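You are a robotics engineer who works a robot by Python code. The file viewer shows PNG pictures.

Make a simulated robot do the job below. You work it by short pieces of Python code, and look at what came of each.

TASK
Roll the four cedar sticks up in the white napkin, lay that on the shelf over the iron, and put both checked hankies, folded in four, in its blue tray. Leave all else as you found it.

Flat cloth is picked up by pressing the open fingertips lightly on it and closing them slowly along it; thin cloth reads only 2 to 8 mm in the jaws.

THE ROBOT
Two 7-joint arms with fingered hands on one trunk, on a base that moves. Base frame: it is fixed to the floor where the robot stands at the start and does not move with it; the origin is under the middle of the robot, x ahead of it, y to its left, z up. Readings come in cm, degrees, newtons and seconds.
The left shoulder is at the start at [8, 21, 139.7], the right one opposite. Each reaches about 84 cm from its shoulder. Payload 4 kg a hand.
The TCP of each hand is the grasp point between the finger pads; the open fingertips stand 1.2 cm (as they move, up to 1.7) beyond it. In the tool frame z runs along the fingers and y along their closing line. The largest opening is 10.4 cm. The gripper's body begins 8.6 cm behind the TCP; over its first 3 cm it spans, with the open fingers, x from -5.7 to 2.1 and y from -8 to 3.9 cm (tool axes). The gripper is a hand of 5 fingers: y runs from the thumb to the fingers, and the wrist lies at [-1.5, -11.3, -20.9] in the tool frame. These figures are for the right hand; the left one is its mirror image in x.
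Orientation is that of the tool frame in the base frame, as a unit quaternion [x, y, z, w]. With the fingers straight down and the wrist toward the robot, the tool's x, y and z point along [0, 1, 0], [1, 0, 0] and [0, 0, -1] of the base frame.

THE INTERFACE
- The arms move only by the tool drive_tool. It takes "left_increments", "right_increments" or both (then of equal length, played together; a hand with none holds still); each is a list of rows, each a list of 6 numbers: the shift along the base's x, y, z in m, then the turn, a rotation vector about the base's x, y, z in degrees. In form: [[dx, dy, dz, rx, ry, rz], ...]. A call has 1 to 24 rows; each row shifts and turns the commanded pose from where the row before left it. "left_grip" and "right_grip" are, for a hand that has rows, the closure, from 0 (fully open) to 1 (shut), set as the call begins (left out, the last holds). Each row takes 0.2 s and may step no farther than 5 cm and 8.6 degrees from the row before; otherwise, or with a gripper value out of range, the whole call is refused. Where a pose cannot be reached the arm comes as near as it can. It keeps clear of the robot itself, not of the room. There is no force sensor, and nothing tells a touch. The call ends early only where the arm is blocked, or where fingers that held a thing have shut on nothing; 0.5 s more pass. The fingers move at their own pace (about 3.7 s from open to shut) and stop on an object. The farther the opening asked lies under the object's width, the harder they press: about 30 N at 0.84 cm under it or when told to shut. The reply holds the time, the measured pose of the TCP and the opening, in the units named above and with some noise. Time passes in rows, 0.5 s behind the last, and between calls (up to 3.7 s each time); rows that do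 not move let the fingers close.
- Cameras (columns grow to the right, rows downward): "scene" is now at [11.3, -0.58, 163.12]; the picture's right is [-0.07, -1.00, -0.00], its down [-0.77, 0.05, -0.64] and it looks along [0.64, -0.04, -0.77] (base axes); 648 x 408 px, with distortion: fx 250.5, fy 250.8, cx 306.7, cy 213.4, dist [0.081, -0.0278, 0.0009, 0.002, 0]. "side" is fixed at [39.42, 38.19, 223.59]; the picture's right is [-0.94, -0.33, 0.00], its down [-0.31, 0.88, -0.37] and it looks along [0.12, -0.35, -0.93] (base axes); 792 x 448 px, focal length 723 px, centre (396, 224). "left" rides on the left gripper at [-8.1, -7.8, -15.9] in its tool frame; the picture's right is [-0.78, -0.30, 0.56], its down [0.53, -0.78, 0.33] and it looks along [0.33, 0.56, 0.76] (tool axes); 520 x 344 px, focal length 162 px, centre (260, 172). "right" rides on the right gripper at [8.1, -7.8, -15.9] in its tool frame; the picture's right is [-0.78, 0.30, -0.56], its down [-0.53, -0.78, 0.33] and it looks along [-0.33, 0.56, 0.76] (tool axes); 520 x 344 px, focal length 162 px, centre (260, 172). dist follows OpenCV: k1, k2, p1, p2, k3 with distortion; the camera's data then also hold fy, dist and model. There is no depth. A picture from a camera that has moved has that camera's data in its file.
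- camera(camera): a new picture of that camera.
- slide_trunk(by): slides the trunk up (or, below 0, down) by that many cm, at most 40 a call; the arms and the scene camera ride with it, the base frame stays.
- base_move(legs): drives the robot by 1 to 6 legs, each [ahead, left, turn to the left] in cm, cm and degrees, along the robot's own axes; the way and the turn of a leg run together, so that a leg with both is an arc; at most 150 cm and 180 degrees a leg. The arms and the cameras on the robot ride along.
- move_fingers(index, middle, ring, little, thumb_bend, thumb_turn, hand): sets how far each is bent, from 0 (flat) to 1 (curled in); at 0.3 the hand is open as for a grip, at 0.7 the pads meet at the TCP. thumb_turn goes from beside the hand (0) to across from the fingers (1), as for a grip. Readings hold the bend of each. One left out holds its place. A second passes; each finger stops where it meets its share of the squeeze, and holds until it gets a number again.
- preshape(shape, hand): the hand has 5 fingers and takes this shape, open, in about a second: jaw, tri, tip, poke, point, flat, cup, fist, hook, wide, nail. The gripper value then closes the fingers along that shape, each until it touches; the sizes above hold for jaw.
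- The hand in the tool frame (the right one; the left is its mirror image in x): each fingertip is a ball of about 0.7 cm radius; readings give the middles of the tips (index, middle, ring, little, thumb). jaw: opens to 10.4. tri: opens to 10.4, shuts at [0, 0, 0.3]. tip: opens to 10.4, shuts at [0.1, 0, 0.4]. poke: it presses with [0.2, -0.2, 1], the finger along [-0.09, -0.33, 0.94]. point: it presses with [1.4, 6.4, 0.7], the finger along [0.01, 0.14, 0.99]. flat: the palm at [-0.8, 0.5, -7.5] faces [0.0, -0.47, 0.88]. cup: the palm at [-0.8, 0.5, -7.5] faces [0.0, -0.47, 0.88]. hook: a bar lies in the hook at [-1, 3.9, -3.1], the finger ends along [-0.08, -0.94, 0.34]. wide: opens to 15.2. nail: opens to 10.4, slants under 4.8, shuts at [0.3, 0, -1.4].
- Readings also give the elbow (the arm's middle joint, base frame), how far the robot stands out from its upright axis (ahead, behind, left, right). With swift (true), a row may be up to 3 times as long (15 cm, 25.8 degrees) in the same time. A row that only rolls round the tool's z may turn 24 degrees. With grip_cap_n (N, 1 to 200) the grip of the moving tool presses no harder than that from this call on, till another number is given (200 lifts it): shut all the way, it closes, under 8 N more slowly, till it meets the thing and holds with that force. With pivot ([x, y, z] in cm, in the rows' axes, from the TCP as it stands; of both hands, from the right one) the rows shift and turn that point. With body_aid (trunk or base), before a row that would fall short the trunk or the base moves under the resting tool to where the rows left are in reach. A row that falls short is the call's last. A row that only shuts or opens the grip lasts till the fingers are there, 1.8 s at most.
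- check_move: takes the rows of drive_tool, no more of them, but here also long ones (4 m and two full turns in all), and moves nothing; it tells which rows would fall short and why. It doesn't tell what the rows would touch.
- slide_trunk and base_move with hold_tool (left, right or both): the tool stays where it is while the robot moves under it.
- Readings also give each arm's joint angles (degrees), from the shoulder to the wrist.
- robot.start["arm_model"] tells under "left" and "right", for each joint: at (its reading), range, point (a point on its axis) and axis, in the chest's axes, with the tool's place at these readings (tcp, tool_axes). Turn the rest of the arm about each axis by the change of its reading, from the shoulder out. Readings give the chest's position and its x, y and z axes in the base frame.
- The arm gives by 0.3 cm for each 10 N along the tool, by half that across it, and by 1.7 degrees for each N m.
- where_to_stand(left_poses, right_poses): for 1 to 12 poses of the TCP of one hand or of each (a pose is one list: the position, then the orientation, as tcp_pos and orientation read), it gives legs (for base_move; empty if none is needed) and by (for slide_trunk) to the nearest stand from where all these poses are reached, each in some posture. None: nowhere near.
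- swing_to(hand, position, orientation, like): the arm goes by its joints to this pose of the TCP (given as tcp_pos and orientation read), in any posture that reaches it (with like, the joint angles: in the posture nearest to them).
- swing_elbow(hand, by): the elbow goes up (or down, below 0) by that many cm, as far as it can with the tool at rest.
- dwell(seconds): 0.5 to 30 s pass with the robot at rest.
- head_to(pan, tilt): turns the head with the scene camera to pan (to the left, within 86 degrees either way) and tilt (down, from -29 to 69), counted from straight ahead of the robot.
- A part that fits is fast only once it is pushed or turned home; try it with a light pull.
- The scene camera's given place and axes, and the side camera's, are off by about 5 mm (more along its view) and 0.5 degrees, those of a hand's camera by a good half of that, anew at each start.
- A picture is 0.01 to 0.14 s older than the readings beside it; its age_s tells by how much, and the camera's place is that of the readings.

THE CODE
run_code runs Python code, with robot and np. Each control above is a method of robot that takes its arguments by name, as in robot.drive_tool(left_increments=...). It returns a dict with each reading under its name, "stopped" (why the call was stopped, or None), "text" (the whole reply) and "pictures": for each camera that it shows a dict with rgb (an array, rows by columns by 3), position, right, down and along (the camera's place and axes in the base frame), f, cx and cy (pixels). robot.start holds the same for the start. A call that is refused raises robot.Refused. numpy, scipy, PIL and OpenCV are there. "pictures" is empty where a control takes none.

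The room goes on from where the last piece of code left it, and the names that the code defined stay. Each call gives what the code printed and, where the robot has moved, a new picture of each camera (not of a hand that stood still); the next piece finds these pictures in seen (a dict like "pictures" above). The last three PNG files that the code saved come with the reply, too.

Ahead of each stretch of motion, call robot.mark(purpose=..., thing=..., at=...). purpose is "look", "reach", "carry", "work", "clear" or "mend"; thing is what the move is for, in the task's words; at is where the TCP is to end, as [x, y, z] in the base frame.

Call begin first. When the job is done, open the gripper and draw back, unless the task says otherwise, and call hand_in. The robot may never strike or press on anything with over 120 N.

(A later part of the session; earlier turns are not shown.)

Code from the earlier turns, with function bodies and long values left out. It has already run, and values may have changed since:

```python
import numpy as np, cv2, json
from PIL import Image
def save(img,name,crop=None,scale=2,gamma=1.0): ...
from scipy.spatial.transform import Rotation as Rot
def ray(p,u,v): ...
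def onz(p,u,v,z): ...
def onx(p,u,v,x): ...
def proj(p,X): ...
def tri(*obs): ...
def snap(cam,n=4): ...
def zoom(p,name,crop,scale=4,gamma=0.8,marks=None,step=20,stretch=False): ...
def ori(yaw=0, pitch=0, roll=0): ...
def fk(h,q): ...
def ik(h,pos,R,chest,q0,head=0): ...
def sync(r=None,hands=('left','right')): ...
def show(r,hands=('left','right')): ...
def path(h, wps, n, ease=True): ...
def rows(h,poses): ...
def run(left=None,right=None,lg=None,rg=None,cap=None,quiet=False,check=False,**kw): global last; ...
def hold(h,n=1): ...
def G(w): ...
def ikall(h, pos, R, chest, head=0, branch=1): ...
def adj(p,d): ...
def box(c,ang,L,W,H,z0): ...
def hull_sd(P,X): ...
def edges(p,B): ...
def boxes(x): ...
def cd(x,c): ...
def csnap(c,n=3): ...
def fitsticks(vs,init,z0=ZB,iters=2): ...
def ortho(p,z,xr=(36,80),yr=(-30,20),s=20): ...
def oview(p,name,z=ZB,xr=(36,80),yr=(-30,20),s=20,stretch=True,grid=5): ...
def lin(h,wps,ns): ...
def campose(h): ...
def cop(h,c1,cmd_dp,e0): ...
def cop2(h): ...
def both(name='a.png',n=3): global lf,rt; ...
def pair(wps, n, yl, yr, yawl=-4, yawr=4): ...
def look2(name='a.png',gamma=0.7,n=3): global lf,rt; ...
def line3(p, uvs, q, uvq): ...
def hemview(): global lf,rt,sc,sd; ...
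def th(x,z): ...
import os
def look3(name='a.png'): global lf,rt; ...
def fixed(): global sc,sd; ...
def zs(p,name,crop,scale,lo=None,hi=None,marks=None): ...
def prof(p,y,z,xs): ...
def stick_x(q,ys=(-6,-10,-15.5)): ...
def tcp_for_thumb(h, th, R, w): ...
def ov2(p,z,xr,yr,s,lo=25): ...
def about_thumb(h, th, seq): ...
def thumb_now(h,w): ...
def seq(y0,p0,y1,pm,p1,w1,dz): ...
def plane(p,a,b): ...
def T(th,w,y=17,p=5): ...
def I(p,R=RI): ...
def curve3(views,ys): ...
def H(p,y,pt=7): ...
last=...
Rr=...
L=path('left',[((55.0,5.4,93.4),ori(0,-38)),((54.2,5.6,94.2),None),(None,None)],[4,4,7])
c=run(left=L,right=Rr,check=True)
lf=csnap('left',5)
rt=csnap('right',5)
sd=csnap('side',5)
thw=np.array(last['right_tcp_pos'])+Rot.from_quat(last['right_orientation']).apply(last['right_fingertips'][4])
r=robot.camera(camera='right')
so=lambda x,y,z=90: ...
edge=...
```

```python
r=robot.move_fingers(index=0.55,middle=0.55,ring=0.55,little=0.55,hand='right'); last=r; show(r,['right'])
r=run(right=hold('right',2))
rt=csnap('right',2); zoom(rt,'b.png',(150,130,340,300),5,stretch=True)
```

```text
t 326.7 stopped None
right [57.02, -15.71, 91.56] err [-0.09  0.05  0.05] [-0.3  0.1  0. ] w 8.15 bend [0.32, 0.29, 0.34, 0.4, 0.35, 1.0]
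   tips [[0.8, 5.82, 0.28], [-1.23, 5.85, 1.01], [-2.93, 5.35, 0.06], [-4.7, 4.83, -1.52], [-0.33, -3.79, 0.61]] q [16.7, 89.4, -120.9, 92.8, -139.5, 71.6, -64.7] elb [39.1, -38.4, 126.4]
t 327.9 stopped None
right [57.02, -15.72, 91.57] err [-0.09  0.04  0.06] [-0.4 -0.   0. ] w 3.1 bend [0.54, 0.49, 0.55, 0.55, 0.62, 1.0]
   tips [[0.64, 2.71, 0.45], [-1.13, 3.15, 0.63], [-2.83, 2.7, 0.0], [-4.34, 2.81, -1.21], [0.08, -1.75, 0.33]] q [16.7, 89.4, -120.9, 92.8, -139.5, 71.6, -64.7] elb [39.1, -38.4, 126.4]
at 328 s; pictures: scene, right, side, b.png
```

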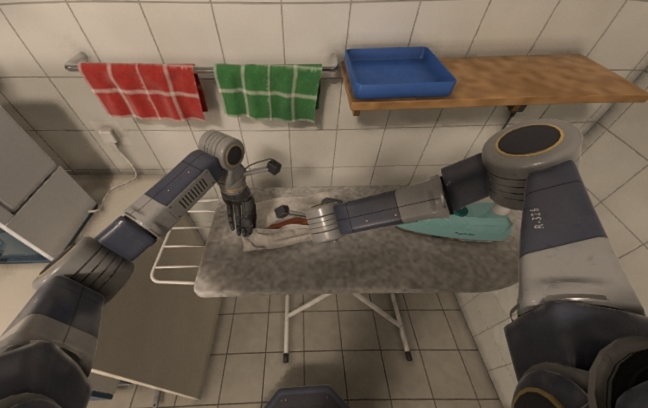

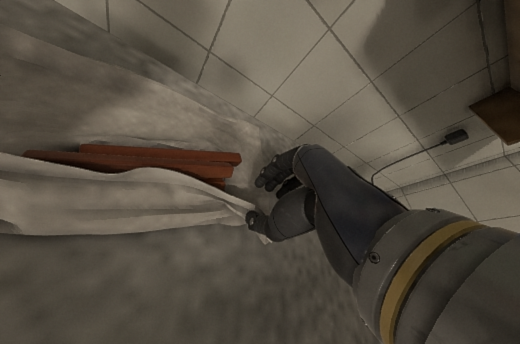

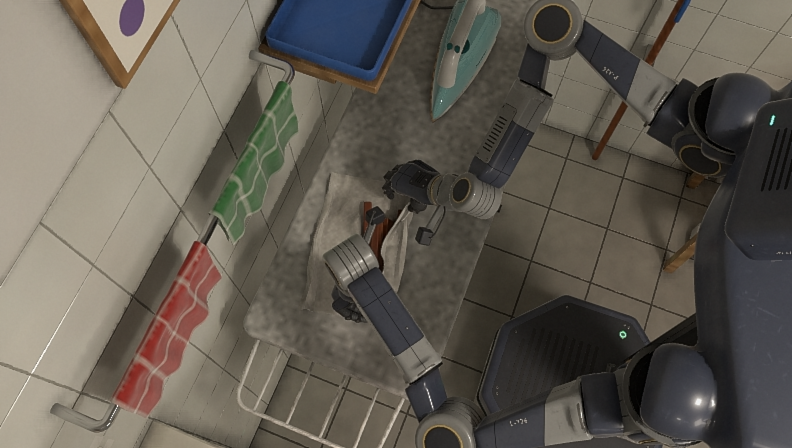

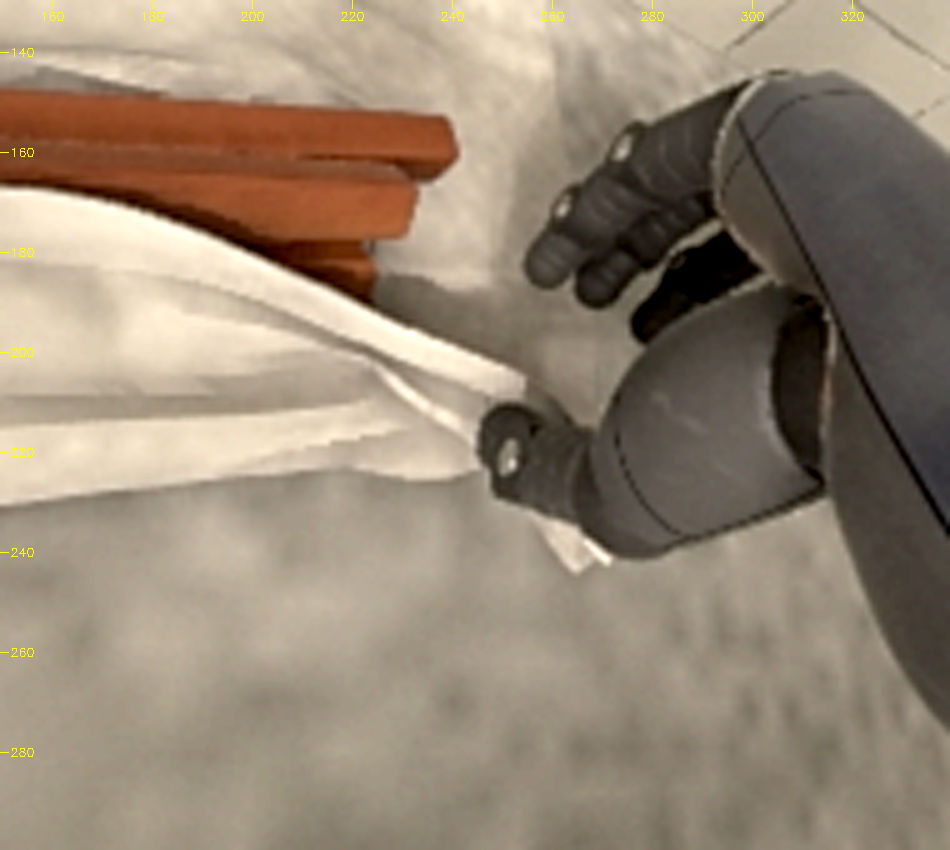

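```python
Rr=lin('right',[((56.7,-15.7,90.7),ori(-14,4)),(None,None)],[3,4])
r=run(right=Rr,rg=1,cap=20)
lf=csnap('left',2); zoom(lf,'c.png',(200,0,520,284),3,stretch=True); rt=csnap('right',2); zoom(rt,'b.png',(150,130,340,300),5,stretch=True)
```

```text
t 329.8 stopped None
right [56.63, -15.64, 90.81] err [-0.07  0.06  0.11] [ 0.2 -0.   0.1] w 0.0 bend [0.69, 0.71, 0.72, 0.72, 0.7, 1.0]
   tips [[0.67, 0.46, 0.53], [-1.11, 0.09, 0.51], [-2.81, -0.01, 0.1], [-4.31, 0.14, -1.27], [0.04, -0.66, 0.37]] q [18.8, 89.5, -121.2, 93.0, -138.4, 66.1, -69.0] elb [38.7, -39.4, 126.5]
at 330 s; pictures: scene, right, side, c.png, b.png
```

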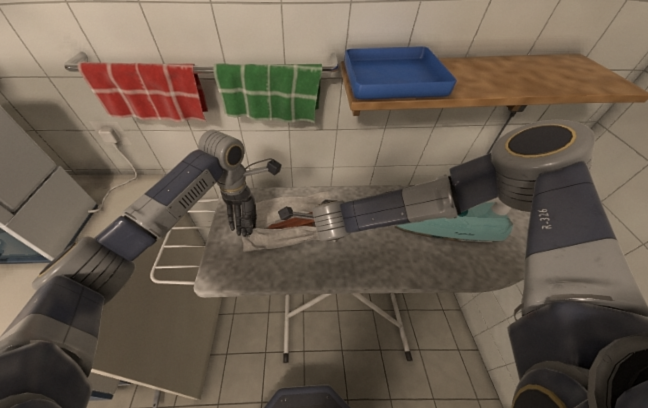

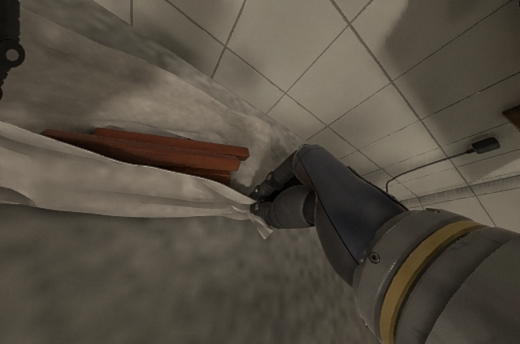

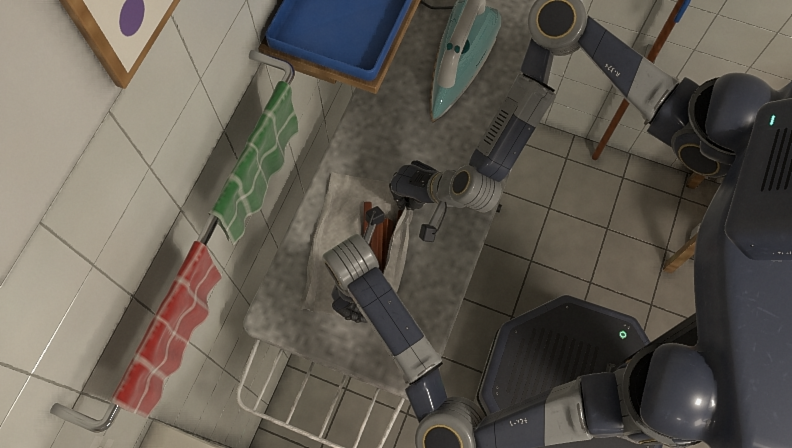

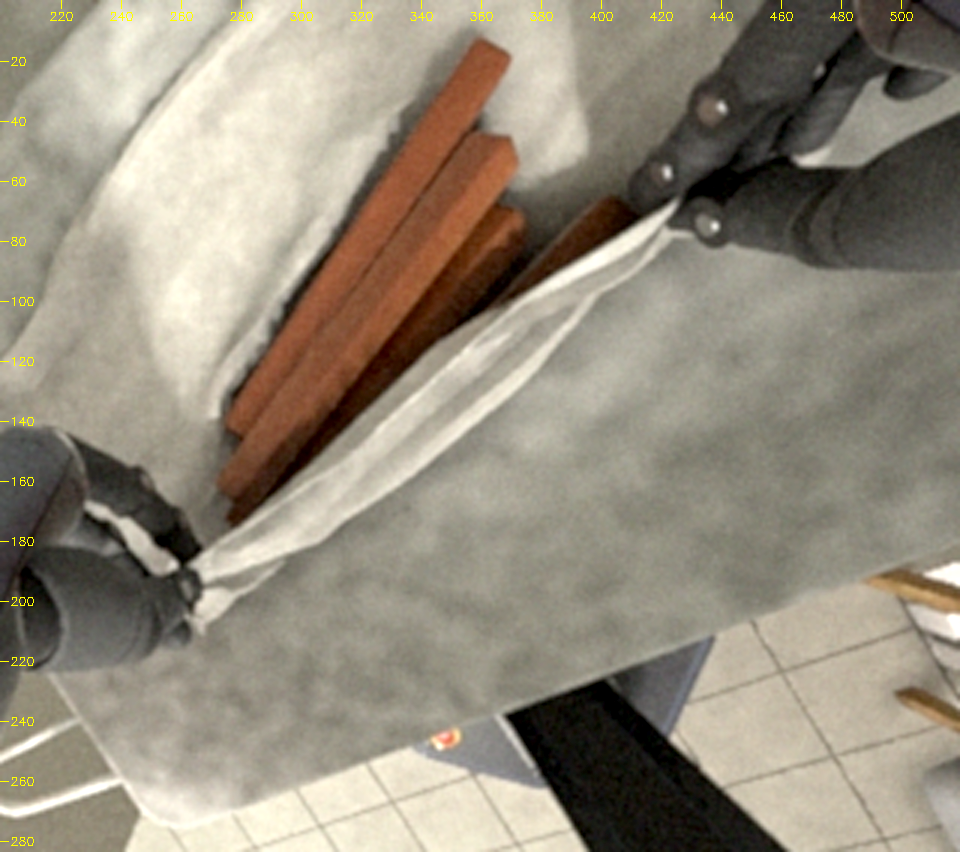

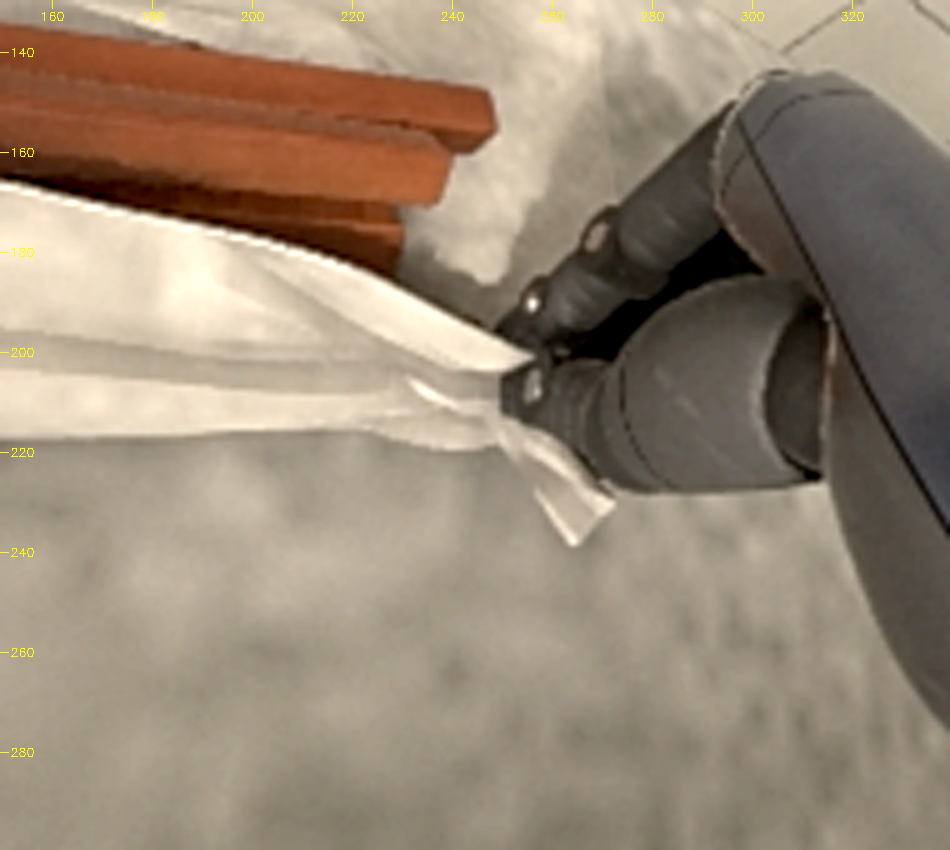

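```python
Rr=path('right',[((56.9,-15.9,93.5),ori(-6,0)),((59.9,-15.8,93.2),ori(2,-6)),((62.1,-15.6,91.2),ori(8,-14))],[4,4,4])
L=path('left',[((54.4,5.7,94.2),None),((56.2,5.7,93.3),ori(-3,-38)),((57.8,5.7,91.6),ori(-6,-38))],[4,4,4])
c=run(left=L,right=Rr,check=True)
if 'every row' in c['text']:
    robot.mark(purpose='work',thing='white napkin: near flap over the sticks',at=[62.1,-15.6,91.2])
    r=run(left=L,right=Rr)
    lf=csnap('left',2); zoom(lf,'c.png',(200,0,520,284),3,stretch=True); rt=csnap('right',2); zoom(rt,'b.png',(60,60,380,344),3,stretch=True)
    sc=csnap('scene',2); zoom(sc,'a.png',(220,170,380,300),7,stretch=True)
```

```text
left rows 12 max step 0.63 0.75
right rows 12 max step 1.05 2.5
every row is in reach
left fingertips at the last pose, as now bent (base frame): [[58.9, 4.9, 90.1], [57.2, 6.7, 92.0], [58.4, 8.4, 91.3], [59.4, 9.8, 92.1], [58.4, 5.5, 91.2]]
right fingertips at the last pose, as now bent (base frame): [[62.2, -14.9, 90.8], [62.1, -16.8, 90.8], [62.4, -18.4, 91.2], [63.0, -19.8, 92.4], [61.5, -15.7, 91.1]]
t 333.3 stopped None
left [57.76, 5.64, 91.6] err [-0.04 -0.06  0.  ] [-0.  -0.1  0.2] w 0.0 bend [0.6, 0.74, 0.71, 0.71, 0.7, 1.0]
   tips [[-0.57, 2.0, 0.39], [1.02, -0.71, 0.04], [2.82, 0.48, 0.05], [4.31, 0.67, -1.25], [-0.04, 0.8, -0.11]] q [16.3, 65.6, -65.0, 52.7, 56.0, -93.9, 24.3] elb [36.4, 23.2, 112.5]
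right [62.03, -15.62, 91.28] err [-0.07 -0.02  0.08] [-0.2 -0.1  0.2] w 0.0 bend [0.67, 0.71, 0.72, 0.72, 0.7, 1.0]
   tips [[0.57, 0.7, 0.49], [-0.93, 0.03, 0.5], [-2.8, 0.04, -0.04], [-4.31, 0.14, -1.27], [0.17, -0.34, 0.38]] q [18.4, 90.4, -115.5, 68.0, -98.7, 49.8, -130.8] elb [38.7, -39.3, 126.7]
at 336 s; pictures: scene, right, left, side, c.png, b.png, a.png
```

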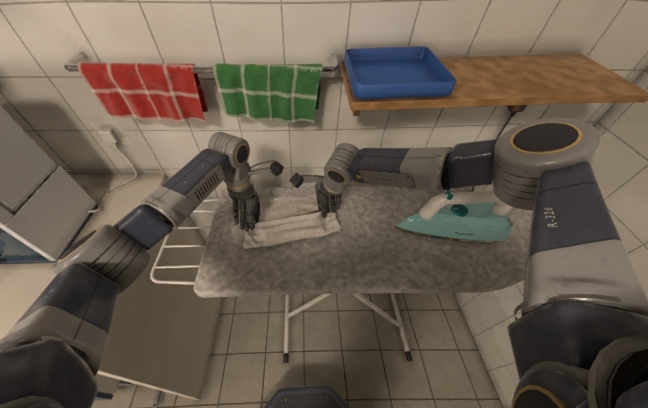

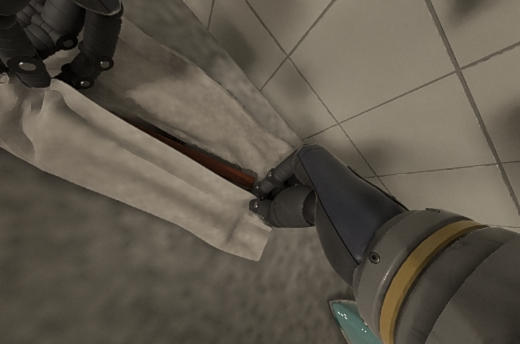

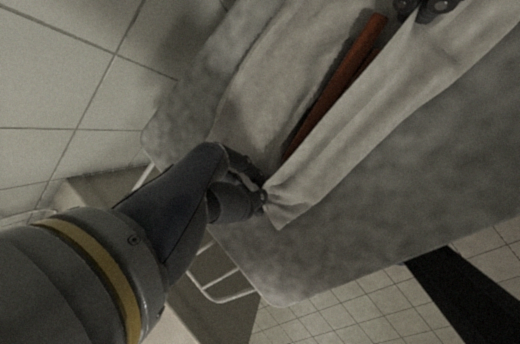

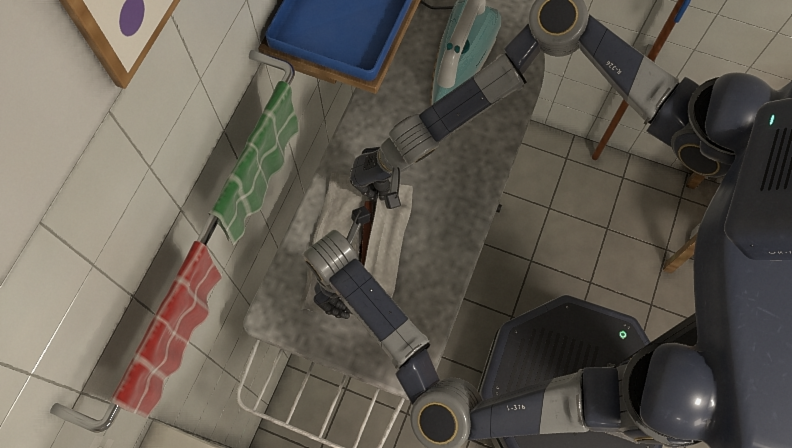

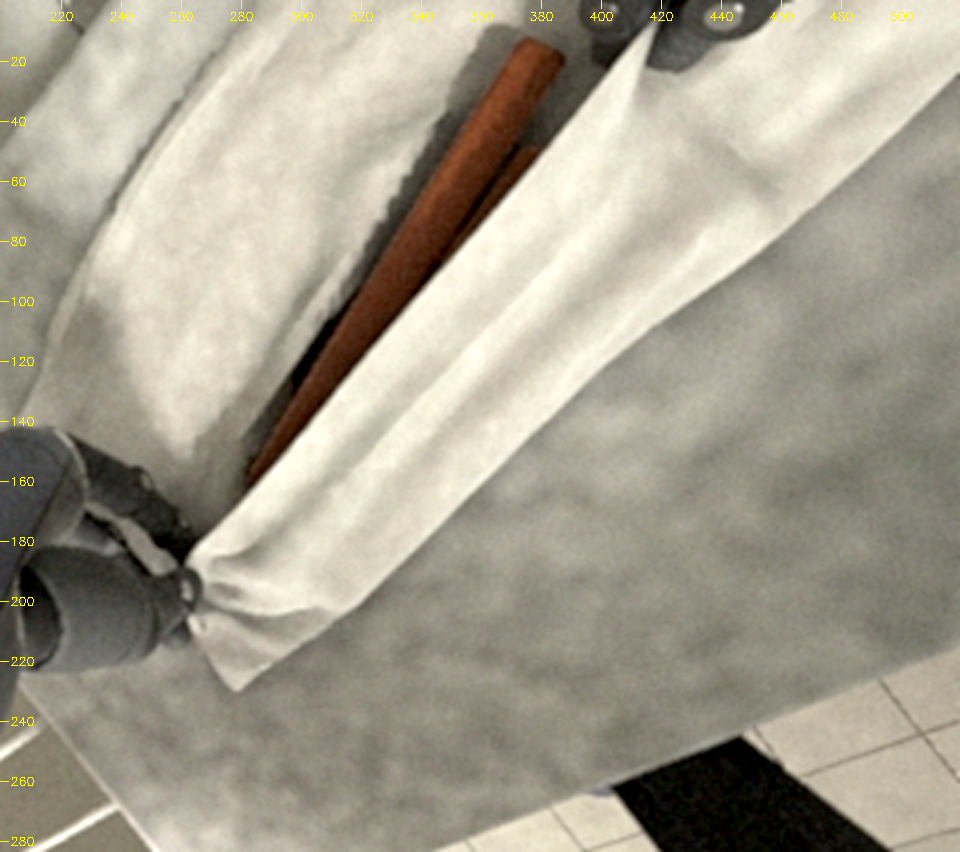

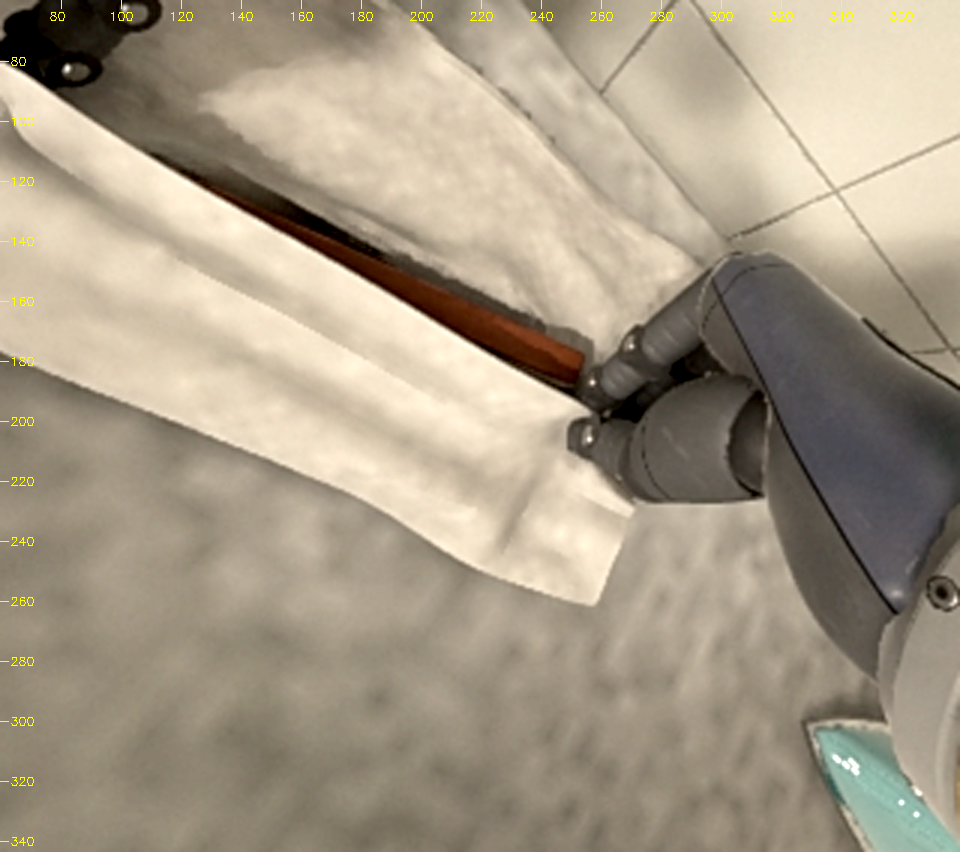

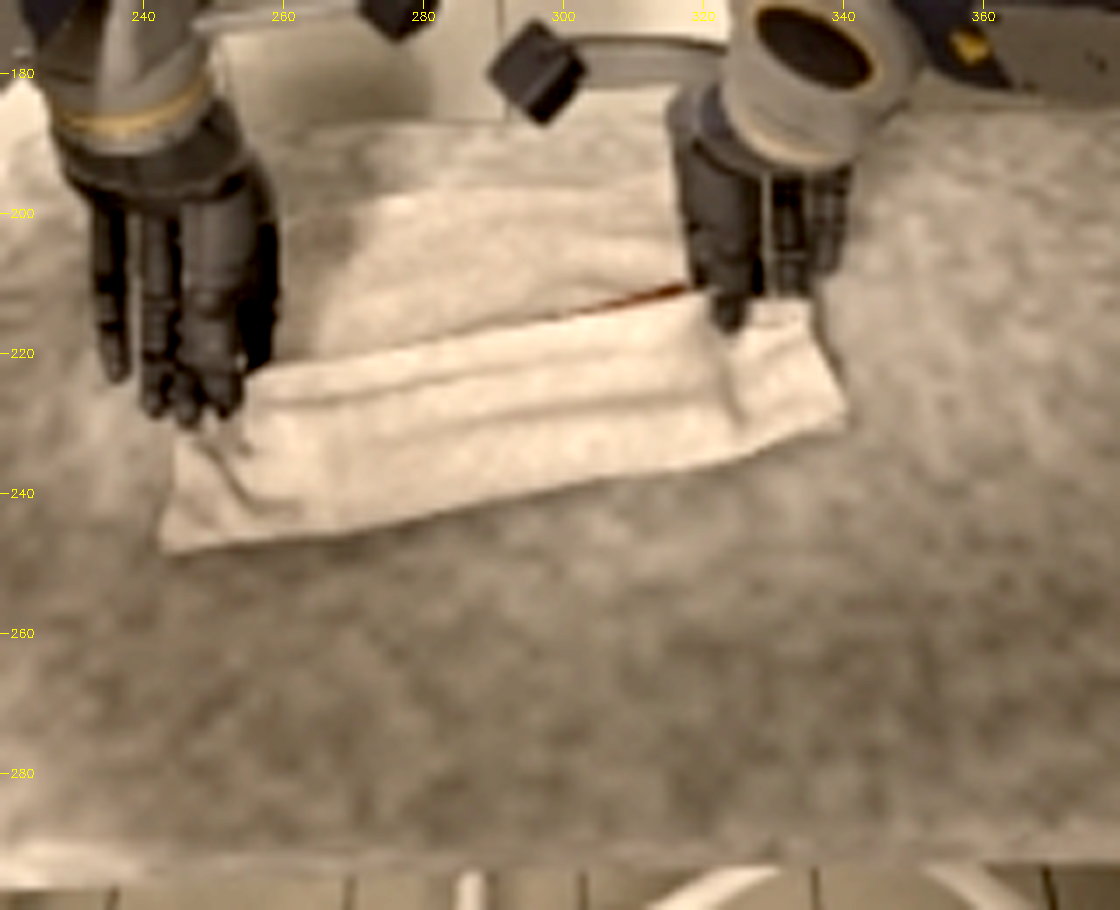

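```python
sd=csnap('side',3); oview(sd,'a.png',89,(46,78),(-24,14),26,True,2)
print('D',onz(lf,375,12,89.5).round(1),onz(lf,387.5,18,89.5).round(1),onz(lf,282,155,89.5).round(1))
print('fold',[onz(sc,u,v,88.7).round(1) for u,v in ((243,248.3),(270,245.5),(300,239),(322,235.5),(340,229.5))])
show(last)
```

```text
D [ 64.5 -14.   89.5] [ 63.4 -14.4  89.5] [60.3  0.7 89.5]
fold [array([52.6,  7.8, 88.7]), array([53.1,  0.3, 88.7]), array([54.7, -8.2, 88.7]), array([ 55.5, -14.7,  88.7]), array([ 57.4, -20.2,  88.7])]
t 333.3 stopped None
left [57.76, 5.64, 91.6] err [-0.04 -0.06  0.  ] [-0.  -0.1  0.2] w 0.0 bend [0.6, 0.74, 0.71, 0.71, 0.7, 1.0]
   tips [[-0.57, 2.0, 0.39], [1.02, -0.71, 0.04], [2.82, 0.48, 0.05], [4.31, 0.67, -1.25], [-0.04, 0.8, -0.11]] q [16.3, 65.6, -65.0, 52.7, 56.0, -93.9, 24.3] elb [36.4, 23.2, 112.5]
right [62.03, -15.62, 91.28] err [-0.07 -0.02  0.08] [-0.2 -0.1  0.2] w 0.0 bend [0.67, 0.71, 0.72, 0.72, 0.7, 1.0]
   tips [[0.57, 0.7, 0.49], [-0.93, 0.03, 0.5], [-2.8, 0.04, -0.04], [-4.31, 0.14, -1.27], [0.17, -0.34, 0.38]] q [18.4, 90.4, -115.5, 68.0, -98.7, 49.8, -130.8] elb [38.7, -39.3, 126.7]
at 336 s; pictures: a.png
```

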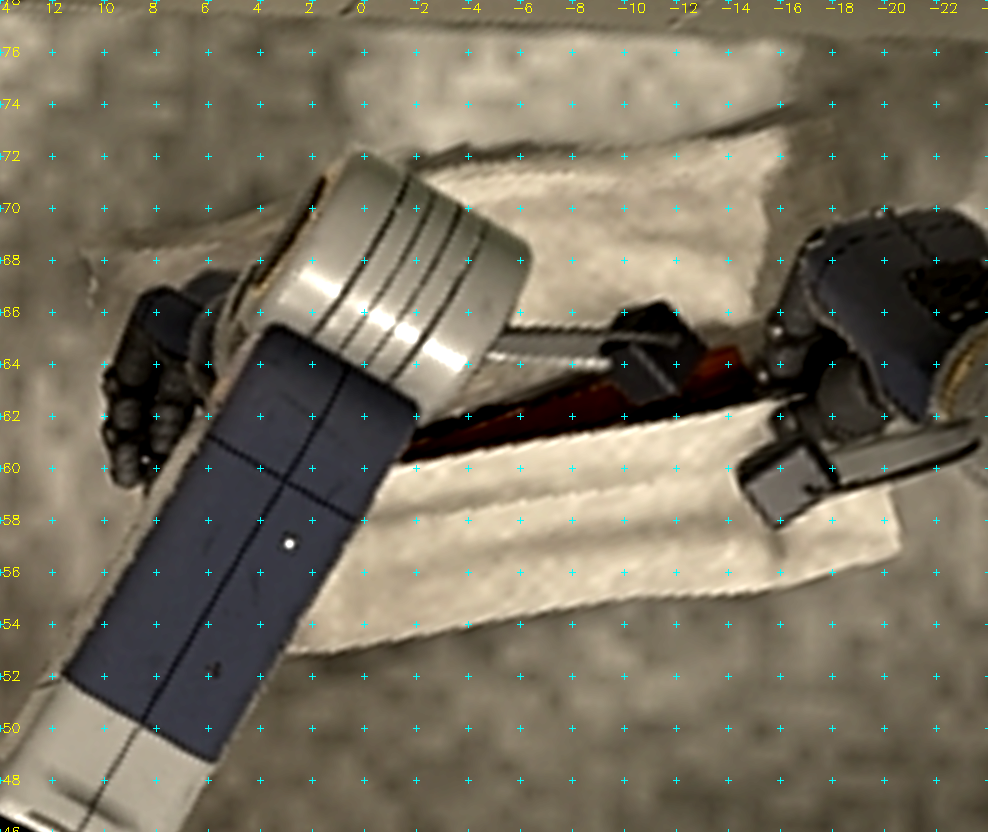

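```python
Rr=path('right',[((62.5,-15.5,91.1),None),((62.4,-15.2,93.6),ori(9,-9)),((58.3,-7.0,94.0),ori(12,2.5)),((58.0,-6.7,89.95),None)],[3,4,10,5])
L=path('left',[((58.3,5.7,91.5),None),((59.0,5.9,94.2),ori(-5,-33)),((68.0,7.2,94.0),ori(0,0)),(None,None)],[3,4,10,5])
c=run(left=L,right=Rr,check=True)
if 'every row' in c['text']:
    robot.mark(purpose='work',thing='cedar sticks: squeeze the heap together',at=[55.9,-7.1,89.9])
    r=run(left=L,right=Rr,lg=G(3.9),rg=0)
    lf=csnap('left',2); zoom(lf,'c.png',(200,60,520,344),3,stretch=True); rt=csnap('right',2); zoom(rt,'b.png',(60,60,380,344),3,stretch=True)
```

```text
left rows 22 max step 1.29 3.34
right rows 22 max step 1.29 1.27
every row is in reach
left fingertips at the last pose, as now bent (base frame): [[69.9, 6.6, 93.6], [67.2, 8.2, 94.0], [68.4, 10.0, 94.0], [68.6, 11.5, 95.2], [68.7, 7.1, 94.1]]
right fingertips at the last pose, as now bent (base frame): [[58.5, -6.0, 89.5], [58.2, -7.7, 89.6], [58.5, -9.4, 90.0], [58.9, -10.9, 91.2], [57.6, -6.6, 89.7]]
t 340.7 stopped None
left [67.93, 7.18, 93.97] err [-0.07 -0.02 -0.03] [ 0.   0.2 -0.2] w 3.97 bend [0.55, 0.55, 0.55, 0.55, 0.55, 1.0]
   tips [[-0.56, 2.6, 0.44], [1.08, 2.63, 0.47], [2.76, 2.73, -0.06], [4.27, 2.9, -1.2], [0.02, -2.81, 0.31]] q [27.0, 60.4, -69.1, 70.2, 32.7, -67.2, 38.6] elb [33.1, 27.2, 110.3]
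right [57.92, -6.61, 89.99] err [-0.08  0.09  0.04] [ 0.1 -0.   0.2] w 9.99 bend [0.3, 0.3, 0.3, 0.3, 0.1, 0.97]
   tips [[0.56, 5.93, 0.32], [-1.11, 5.88, 0.37], [-2.75, 5.91, -0.02], [-4.26, 5.67, -1.89], [0.0, -6.07, 0.06]] q [11.9, 88.0, -120.2, 84.0, -136.4, 48.4, -90.9] elb [39.9, -36.0, 125.7]
at 341 s; pictures: scene, right, left, side, c.png, b.png
```

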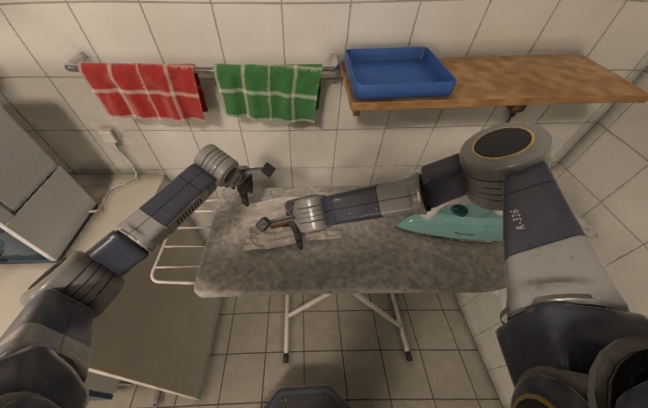

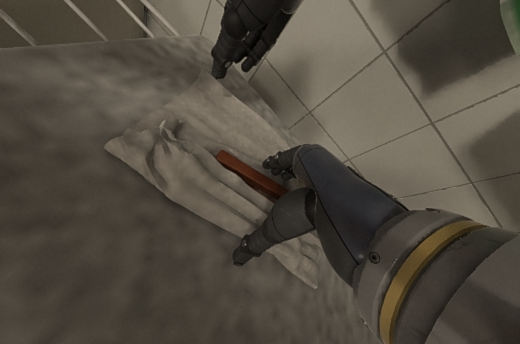

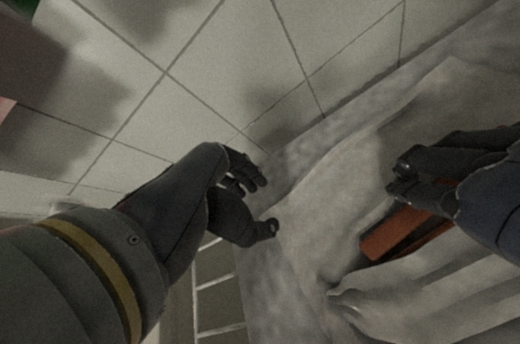

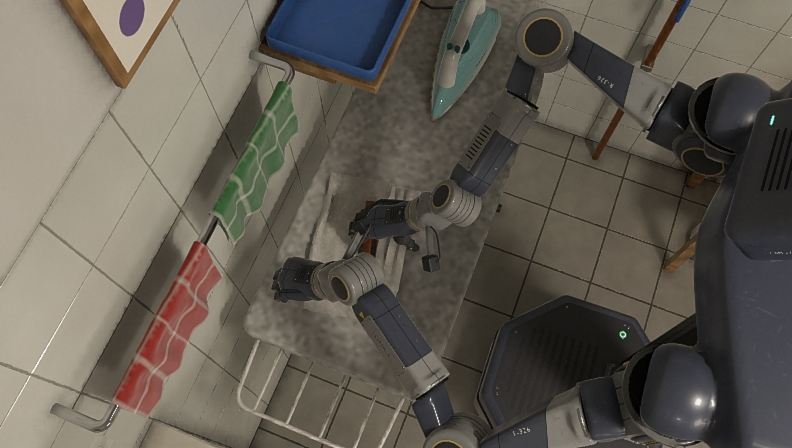

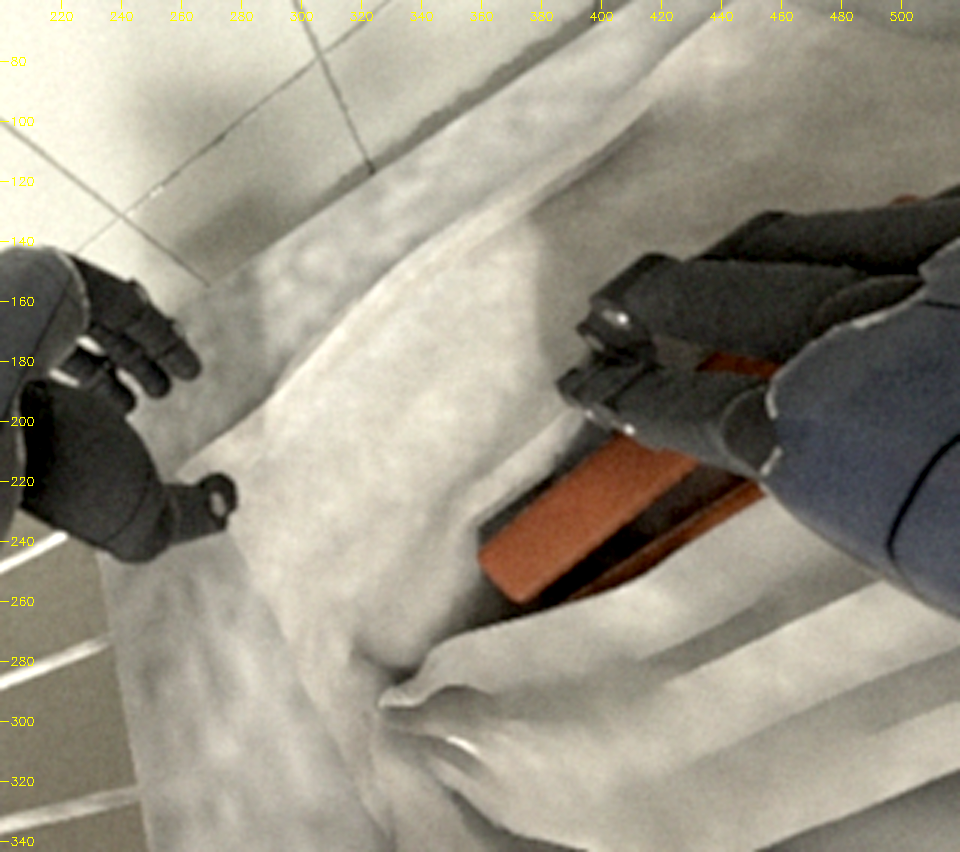

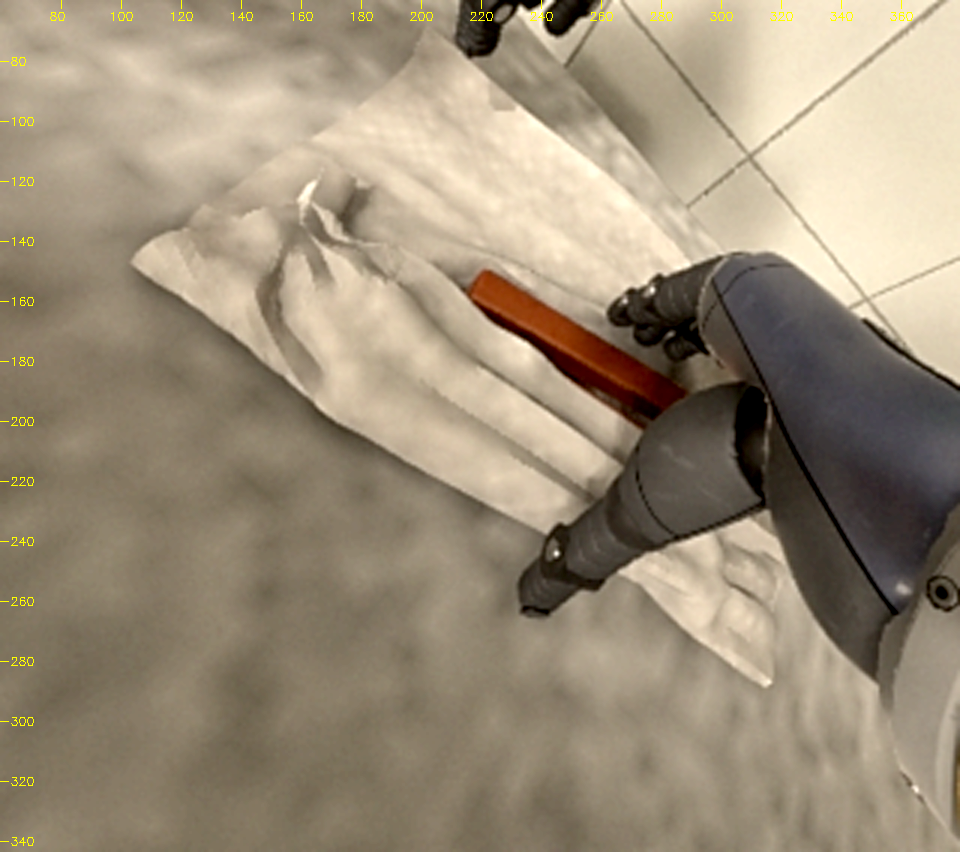

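```python
Rr=lin('right',[((55.95,-7.1,89.9),ori(11,3)),(None,None)],[9,3])
r=run(right=Rr,rg=G(4.2),cap=8)
lf=csnap('left',2); zoom(lf,'c.png',(260,120,520,344),4,stretch=True); rt=csnap('right',2); zoom(rt,'b.png',(60,60,380,344),3,stretch=True)
sc=csnap('scene',2); zoom(sc,'a.png',(220,170,380,300),7,stretch=True)
```

```text
t 343.3 stopped None
right [55.92, -7.04, 90.0] err [-0.03  0.06  0.1 ] [-0.3 -0.1  0.1] w 6.48 bend [0.44, 0.46, 0.51, 0.51, 0.45, 0.99]
   tips [[0.58, 3.98, 0.34], [-1.05, 3.83, 0.36], [-2.81, 3.29, 0.01], [-4.34, 3.37, -1.21], [0.04, -4.21, 0.21]] q [13.0, 87.8, -120.5, 89.0, -140.4, 52.3, -85.9] elb [39.7, -36.6, 125.6]
at 346 s; pictures: scene, right, side, c.png, b.png, a.png
```

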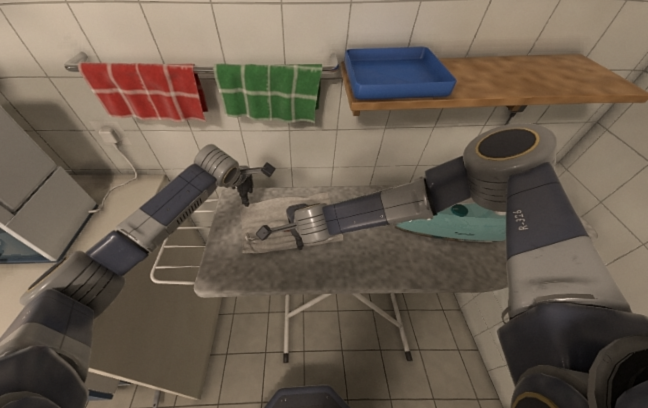

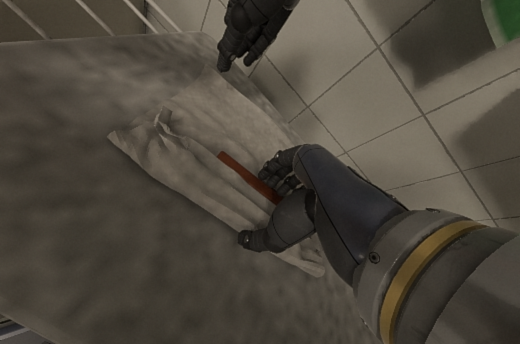

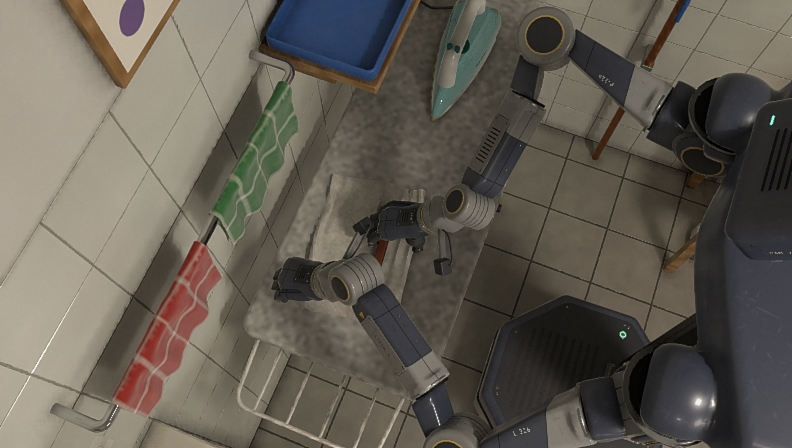

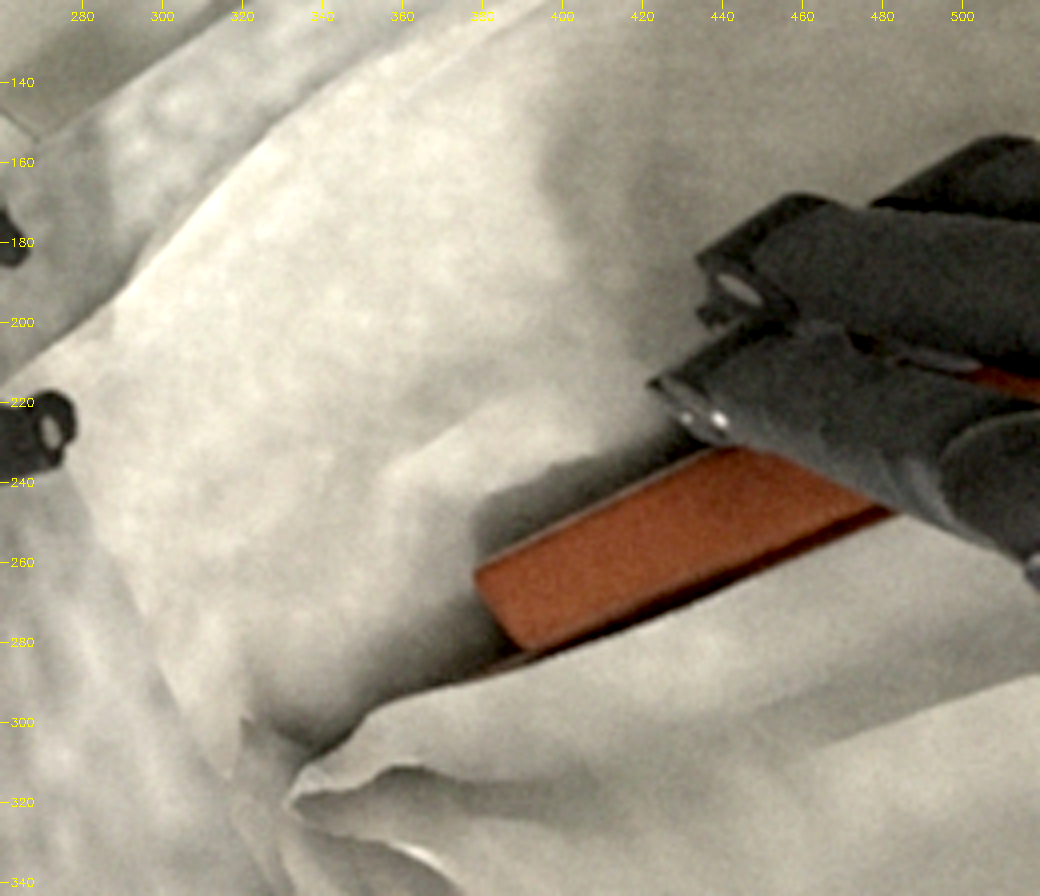

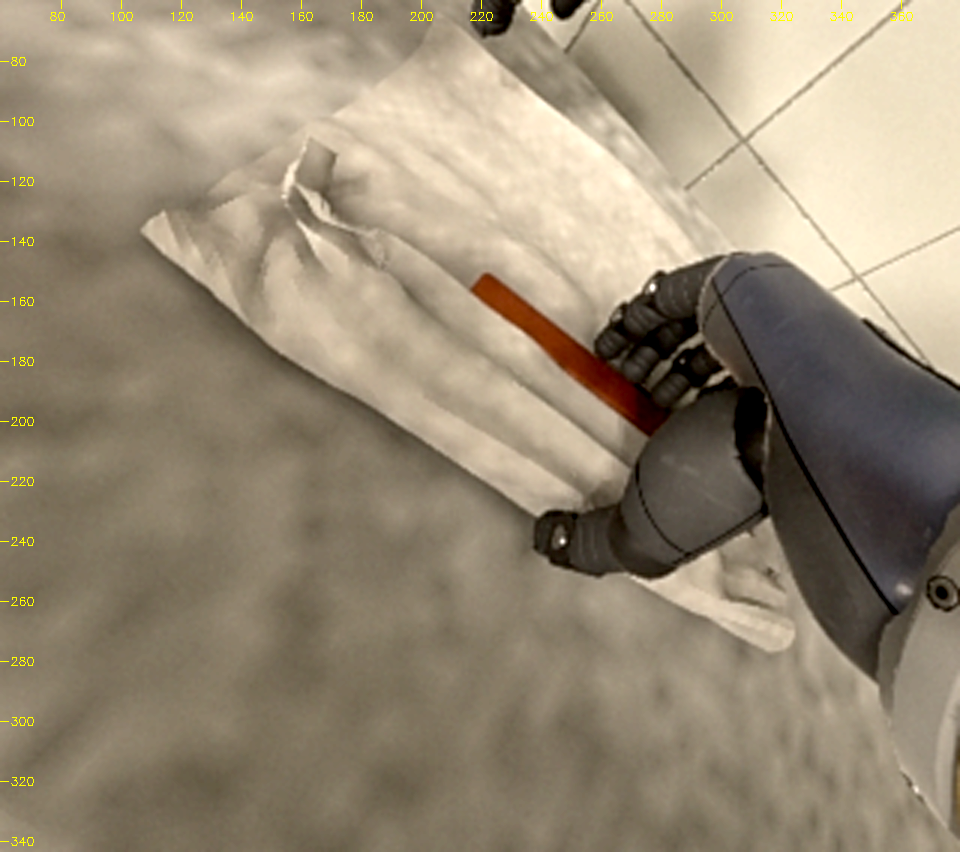

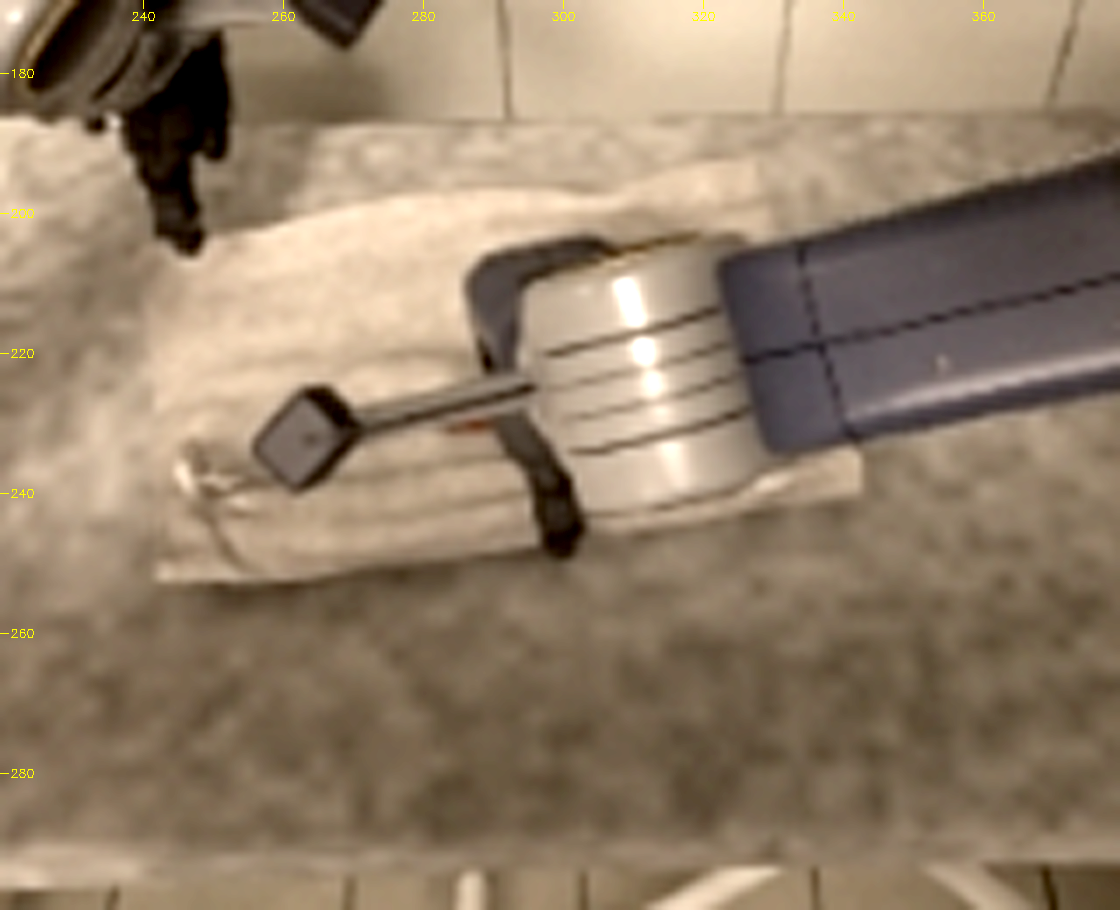

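```python
lf=csnap('left',5); rt=csnap('right',5); sc=csnap('scene',4)
zoom(lf,'_1.png',(295,250,415,344),7,stretch=True,gamma=1,step=10)
zoom(rt,'_2.png',(100,85,220,179),7,stretch=True,gamma=1,step=10)
Image.fromarray(np.hstack([np.array(Image.open('_1.png')),np.array(Image.open('_2.png'))])).save('a.png')
os.remove('_1.png'); os.remove('_2.png')
zoom(sc,'c.png',(232,215,282,260),18,stretch=True,step=10)
print('D',onz(lf,378,263.5,89.45).round(2),onz(lf,391,282.5,89.45).round(2),onz(lf,436,232,89.45).round(2),onz(lf,470,249,89.45).round(2),onz(lf,518,214,89.45).round(2),onz(rt,222,150.5,89.45).round(2),onz(rt,258,177,89.45).round(2))
```

```text
D [58.4   0.29 89.45] [56.85  0.24 89.45] [59.12 -5.05 89.45] [57.39 -5.98 89.45] [58.44 -9.78 89.45] [58.31  0.09 89.45] [59.13 -5.61 89.45]
at 353 s; pictures: a.png, c.png
```

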